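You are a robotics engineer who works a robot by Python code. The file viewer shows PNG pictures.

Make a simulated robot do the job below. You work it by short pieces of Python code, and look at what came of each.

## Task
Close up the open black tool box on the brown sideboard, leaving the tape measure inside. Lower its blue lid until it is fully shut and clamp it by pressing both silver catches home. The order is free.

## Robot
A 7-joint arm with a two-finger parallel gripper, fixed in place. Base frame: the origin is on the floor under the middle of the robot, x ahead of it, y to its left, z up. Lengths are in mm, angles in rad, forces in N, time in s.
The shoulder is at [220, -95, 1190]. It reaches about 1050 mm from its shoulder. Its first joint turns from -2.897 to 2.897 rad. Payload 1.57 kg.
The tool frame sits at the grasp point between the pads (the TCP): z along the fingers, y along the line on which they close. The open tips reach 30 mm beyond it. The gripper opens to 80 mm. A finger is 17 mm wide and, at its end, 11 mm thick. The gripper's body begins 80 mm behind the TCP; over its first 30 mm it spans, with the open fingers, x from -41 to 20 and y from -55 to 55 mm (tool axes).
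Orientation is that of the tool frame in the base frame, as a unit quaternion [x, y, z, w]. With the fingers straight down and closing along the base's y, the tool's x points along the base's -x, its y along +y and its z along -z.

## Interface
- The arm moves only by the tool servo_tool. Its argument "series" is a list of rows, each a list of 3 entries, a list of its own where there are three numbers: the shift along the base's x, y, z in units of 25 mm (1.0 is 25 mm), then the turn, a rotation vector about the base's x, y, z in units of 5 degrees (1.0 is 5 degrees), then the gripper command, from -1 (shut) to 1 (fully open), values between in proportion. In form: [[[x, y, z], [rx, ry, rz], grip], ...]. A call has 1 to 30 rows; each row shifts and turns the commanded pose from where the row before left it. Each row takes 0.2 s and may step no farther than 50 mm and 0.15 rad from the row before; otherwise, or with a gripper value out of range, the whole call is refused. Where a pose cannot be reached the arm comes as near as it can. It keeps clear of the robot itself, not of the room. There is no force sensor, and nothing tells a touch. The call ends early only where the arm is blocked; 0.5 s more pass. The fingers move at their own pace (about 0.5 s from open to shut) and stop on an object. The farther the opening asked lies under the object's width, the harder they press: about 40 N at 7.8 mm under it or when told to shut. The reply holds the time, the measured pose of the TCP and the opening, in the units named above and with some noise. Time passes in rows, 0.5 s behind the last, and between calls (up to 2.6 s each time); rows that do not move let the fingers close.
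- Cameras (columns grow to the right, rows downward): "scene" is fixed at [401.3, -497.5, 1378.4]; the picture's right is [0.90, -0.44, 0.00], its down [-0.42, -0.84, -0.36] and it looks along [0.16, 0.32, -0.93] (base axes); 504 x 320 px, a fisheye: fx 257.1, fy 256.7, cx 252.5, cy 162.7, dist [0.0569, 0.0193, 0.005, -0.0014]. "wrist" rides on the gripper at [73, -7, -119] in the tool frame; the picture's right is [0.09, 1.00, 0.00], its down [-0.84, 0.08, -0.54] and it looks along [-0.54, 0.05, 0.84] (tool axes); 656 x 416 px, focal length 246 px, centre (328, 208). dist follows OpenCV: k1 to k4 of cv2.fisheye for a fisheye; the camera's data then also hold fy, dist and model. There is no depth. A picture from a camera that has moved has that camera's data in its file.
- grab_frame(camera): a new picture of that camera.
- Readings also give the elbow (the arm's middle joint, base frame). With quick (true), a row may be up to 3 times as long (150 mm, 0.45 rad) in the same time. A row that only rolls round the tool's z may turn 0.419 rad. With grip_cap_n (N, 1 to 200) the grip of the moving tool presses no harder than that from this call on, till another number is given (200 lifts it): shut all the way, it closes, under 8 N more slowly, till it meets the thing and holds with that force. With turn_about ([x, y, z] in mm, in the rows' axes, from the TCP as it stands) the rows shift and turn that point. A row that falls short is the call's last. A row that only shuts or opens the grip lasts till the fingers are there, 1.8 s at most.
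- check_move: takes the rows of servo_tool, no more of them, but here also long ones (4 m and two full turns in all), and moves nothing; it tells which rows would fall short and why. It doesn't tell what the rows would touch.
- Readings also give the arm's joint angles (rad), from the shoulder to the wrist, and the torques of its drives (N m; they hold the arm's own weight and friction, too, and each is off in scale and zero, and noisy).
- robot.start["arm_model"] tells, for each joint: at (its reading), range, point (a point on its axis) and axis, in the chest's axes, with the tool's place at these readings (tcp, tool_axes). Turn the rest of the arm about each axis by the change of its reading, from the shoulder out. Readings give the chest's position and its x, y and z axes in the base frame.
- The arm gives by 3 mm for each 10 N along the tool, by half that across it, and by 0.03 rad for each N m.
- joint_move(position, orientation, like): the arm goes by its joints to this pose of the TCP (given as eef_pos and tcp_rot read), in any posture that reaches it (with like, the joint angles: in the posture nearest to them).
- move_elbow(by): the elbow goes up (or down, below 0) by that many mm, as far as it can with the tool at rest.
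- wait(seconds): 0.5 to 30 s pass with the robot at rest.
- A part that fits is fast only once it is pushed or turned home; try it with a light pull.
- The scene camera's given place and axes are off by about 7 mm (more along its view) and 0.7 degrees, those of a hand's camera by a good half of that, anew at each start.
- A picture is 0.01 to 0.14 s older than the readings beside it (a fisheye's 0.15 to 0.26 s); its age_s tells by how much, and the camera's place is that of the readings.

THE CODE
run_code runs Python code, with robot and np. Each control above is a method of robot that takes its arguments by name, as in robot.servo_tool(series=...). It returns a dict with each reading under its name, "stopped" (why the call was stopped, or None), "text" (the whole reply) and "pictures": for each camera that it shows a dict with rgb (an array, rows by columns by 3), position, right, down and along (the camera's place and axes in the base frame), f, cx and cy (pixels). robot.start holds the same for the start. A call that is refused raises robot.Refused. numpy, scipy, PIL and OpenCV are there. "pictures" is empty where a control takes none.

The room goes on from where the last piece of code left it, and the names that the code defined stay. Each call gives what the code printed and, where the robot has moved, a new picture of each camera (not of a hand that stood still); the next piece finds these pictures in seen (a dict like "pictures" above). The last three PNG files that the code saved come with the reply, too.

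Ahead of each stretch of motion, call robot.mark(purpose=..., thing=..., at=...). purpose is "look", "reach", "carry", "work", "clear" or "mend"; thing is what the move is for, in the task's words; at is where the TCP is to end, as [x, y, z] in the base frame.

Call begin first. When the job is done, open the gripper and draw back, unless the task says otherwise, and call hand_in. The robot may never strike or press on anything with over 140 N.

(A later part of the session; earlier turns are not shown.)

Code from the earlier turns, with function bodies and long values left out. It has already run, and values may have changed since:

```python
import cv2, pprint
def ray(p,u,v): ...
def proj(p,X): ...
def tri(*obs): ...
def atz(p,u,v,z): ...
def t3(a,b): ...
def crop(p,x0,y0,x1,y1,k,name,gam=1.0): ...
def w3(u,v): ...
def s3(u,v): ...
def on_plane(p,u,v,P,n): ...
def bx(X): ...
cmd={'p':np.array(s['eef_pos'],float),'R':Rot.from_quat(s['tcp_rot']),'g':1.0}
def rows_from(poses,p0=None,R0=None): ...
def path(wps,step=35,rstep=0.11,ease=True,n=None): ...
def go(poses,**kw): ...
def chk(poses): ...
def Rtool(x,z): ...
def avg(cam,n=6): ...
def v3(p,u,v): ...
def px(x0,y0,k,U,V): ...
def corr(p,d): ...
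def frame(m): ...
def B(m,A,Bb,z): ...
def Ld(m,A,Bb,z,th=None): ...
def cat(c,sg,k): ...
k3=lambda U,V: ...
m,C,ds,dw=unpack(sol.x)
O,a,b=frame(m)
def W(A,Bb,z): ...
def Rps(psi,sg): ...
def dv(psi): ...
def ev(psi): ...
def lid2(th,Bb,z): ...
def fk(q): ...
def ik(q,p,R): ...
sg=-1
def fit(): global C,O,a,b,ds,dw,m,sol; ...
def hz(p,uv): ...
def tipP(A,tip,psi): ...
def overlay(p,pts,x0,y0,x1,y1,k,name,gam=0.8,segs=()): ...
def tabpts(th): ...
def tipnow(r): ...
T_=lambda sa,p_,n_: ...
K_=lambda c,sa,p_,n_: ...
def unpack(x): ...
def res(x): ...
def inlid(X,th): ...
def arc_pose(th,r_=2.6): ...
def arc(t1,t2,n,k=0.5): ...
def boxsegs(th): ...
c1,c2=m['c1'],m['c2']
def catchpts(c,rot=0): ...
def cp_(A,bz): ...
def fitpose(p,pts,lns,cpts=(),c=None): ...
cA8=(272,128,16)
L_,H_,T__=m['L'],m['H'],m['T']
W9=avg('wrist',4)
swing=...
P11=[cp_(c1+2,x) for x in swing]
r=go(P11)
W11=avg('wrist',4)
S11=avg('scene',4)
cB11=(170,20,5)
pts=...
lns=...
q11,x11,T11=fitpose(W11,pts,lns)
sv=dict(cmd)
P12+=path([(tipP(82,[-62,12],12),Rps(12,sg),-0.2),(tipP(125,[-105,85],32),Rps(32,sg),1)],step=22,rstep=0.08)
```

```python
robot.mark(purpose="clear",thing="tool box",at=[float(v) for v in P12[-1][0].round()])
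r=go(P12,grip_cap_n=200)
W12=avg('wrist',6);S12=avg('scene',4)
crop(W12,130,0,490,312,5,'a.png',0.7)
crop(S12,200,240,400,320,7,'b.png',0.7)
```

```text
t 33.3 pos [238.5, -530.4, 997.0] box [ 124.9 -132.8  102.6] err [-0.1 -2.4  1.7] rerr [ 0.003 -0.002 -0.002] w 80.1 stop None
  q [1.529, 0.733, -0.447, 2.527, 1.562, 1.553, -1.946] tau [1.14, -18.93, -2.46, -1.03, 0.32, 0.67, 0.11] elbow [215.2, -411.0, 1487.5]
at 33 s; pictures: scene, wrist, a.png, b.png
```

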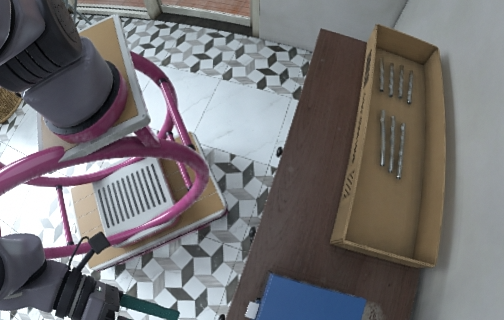

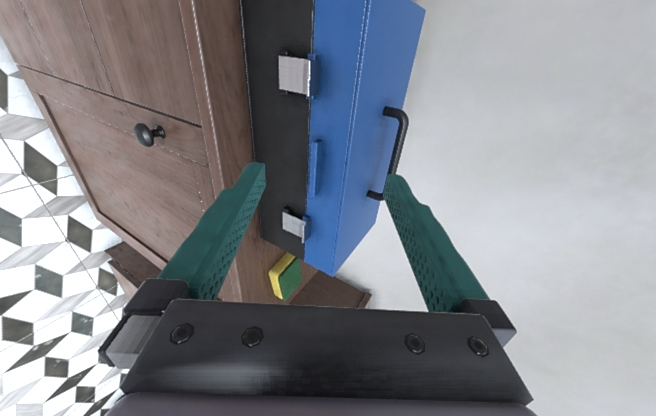

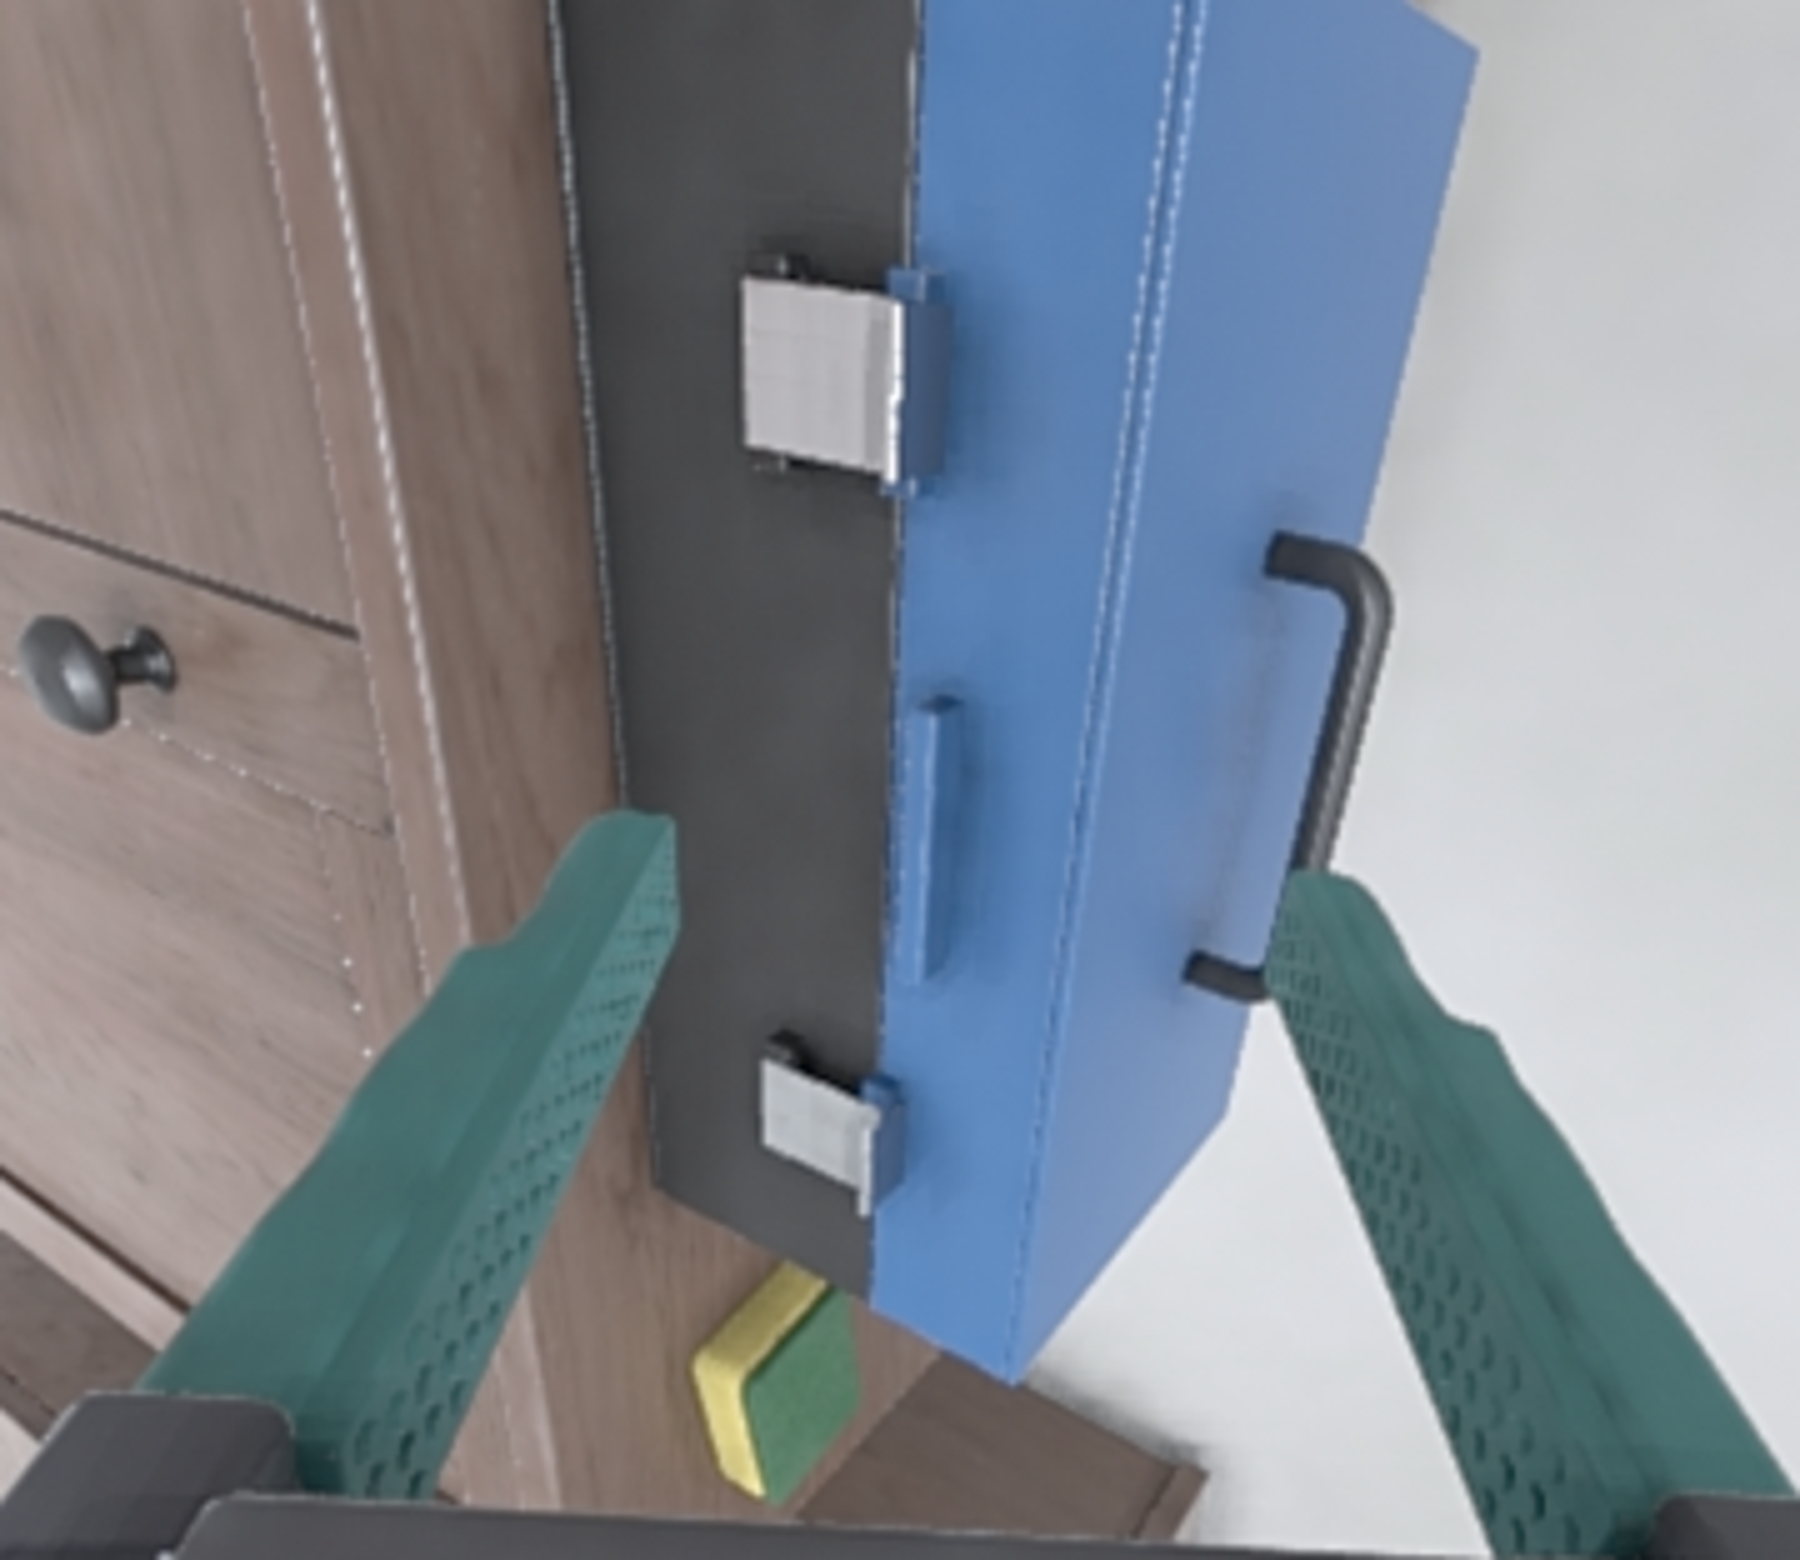

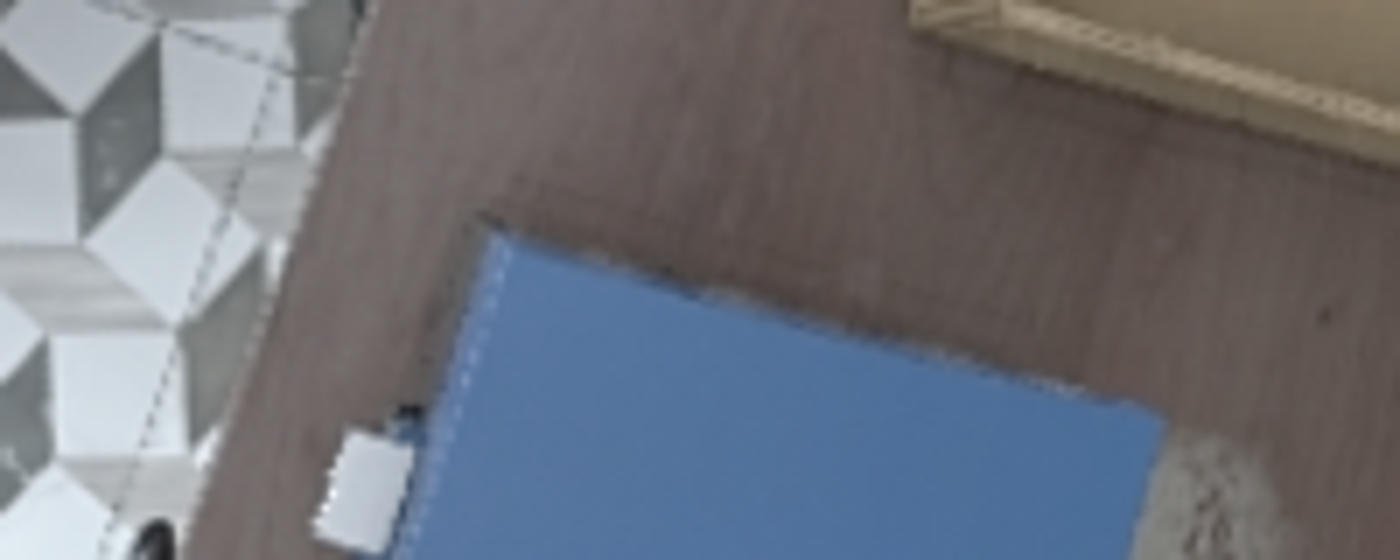

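```python
cB12=(130,0,5)
pts=[(px(*cB12,655,1187),B(m,L_,0,-H_)),(px(*cB12,1018,1387),B(m,L_,0,T__+.6)),(px(*cB12,870,1305),B(m,L_,0,0)),(px(*cB12,1480,48),B(m,0,m['D'],T__+.6)),(px(*cB12,1226,1118),B(m,L_,m['D'],T__+.6)),(px(*cB12,888,268),B(m,c1-m['kl'],-m['kp'],.7)),(px(*cB12,863,1080),B(m,c2-m['kl'],-m['kp'],.7))]
lns=[(px(*cB12,547,5),(B(m,50,0,-H_),B(m,200,0,-H_))),(px(*cB12,920,5),(B(m,10,0,0),B(m,200,0,0))),(px(*cB12,1205,5),(B(m,50,0,T__+.6),B(m,200,0,T__+.6)))]
q12,x12,T12=fitpose(W12,pts,lns)
crop(W12,270,195,325,250,16,'a.png',0.7);im=cv2.imread('a.png')
for sa in(-1,1):
    for bz in [(-11.7,-31.7),(-19.4,12.3),(-1.7,11.4)]:
        uv=(proj(q12,B(m,c2+sa*m['cw']/2,*bz))[0]-[270,195]+.5)*16;cv2.circle(im,(int(uv[0]),int(uv[1])),5,(0,0,255),-1)
cv2.imwrite('a.png',im)
crop(W12,270,45,330,105,16,'b.png',0.7);im=cv2.imread('b.png')
for sa in(-1,1):
    for bz in [(-11.7,-31.7),(-19.4,12.3),(-1.7,11.4)]:
        uv=(proj(q12,B(m,c1+sa*m['cw']/2,*bz))[0]-[270,45]+.5)*16;cv2.circle(im,(int(uv[0]),int(uv[1])),5,(0,0,255),-1)
cv2.imwrite('b.png',im)
```

```text
shift a,b,z [ 0.8 -1.9 -0.7] rot [-0.001   0.0055  0.0212] res [ 0.6  1.1 -1.8 -1.3  0.2  0.4  0.5  0.6  0.  -0.6  0.9 -0.7  1.   0.8
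 -0.5  0.  -0.7  0.2 -0.4 -0.1 -0.   0.3  1.1]
at 33 s; pictures: a.png, b.png
```

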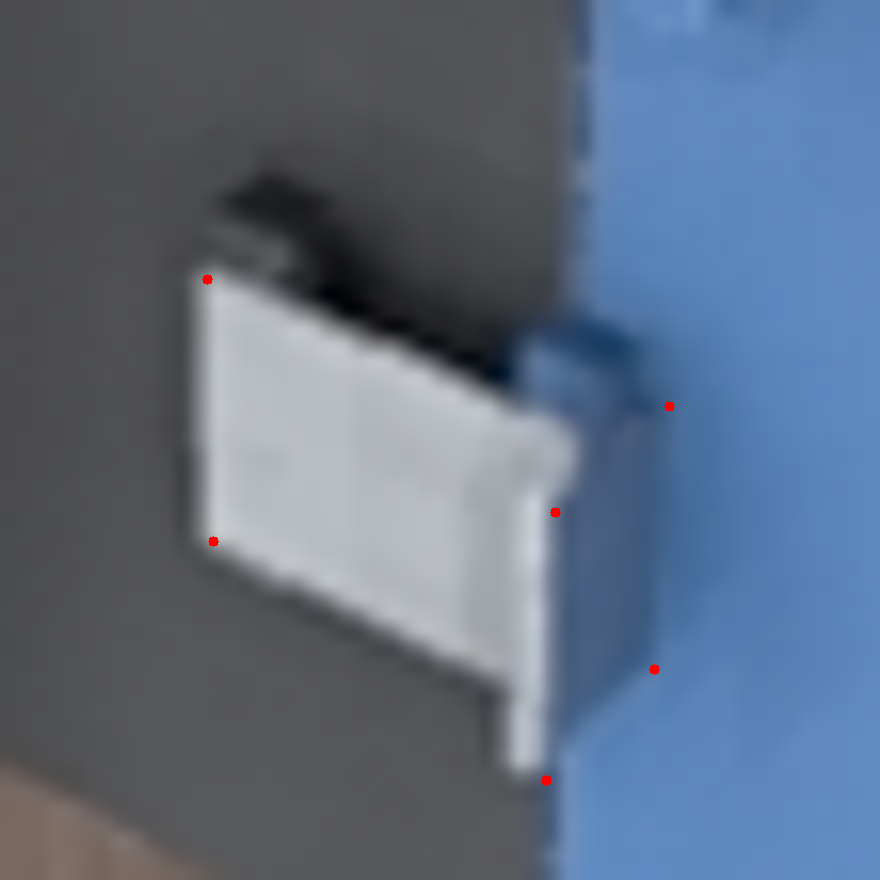

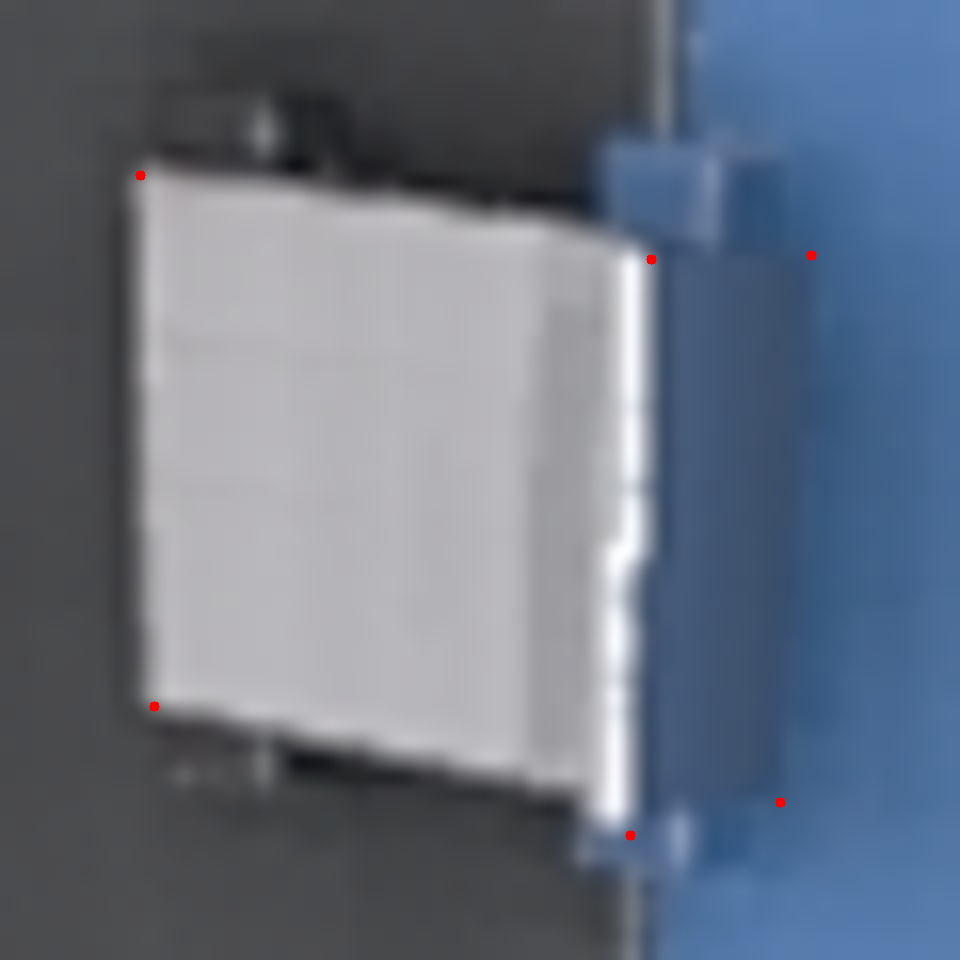

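Request:
hand_in()

```text
Handed in.
```

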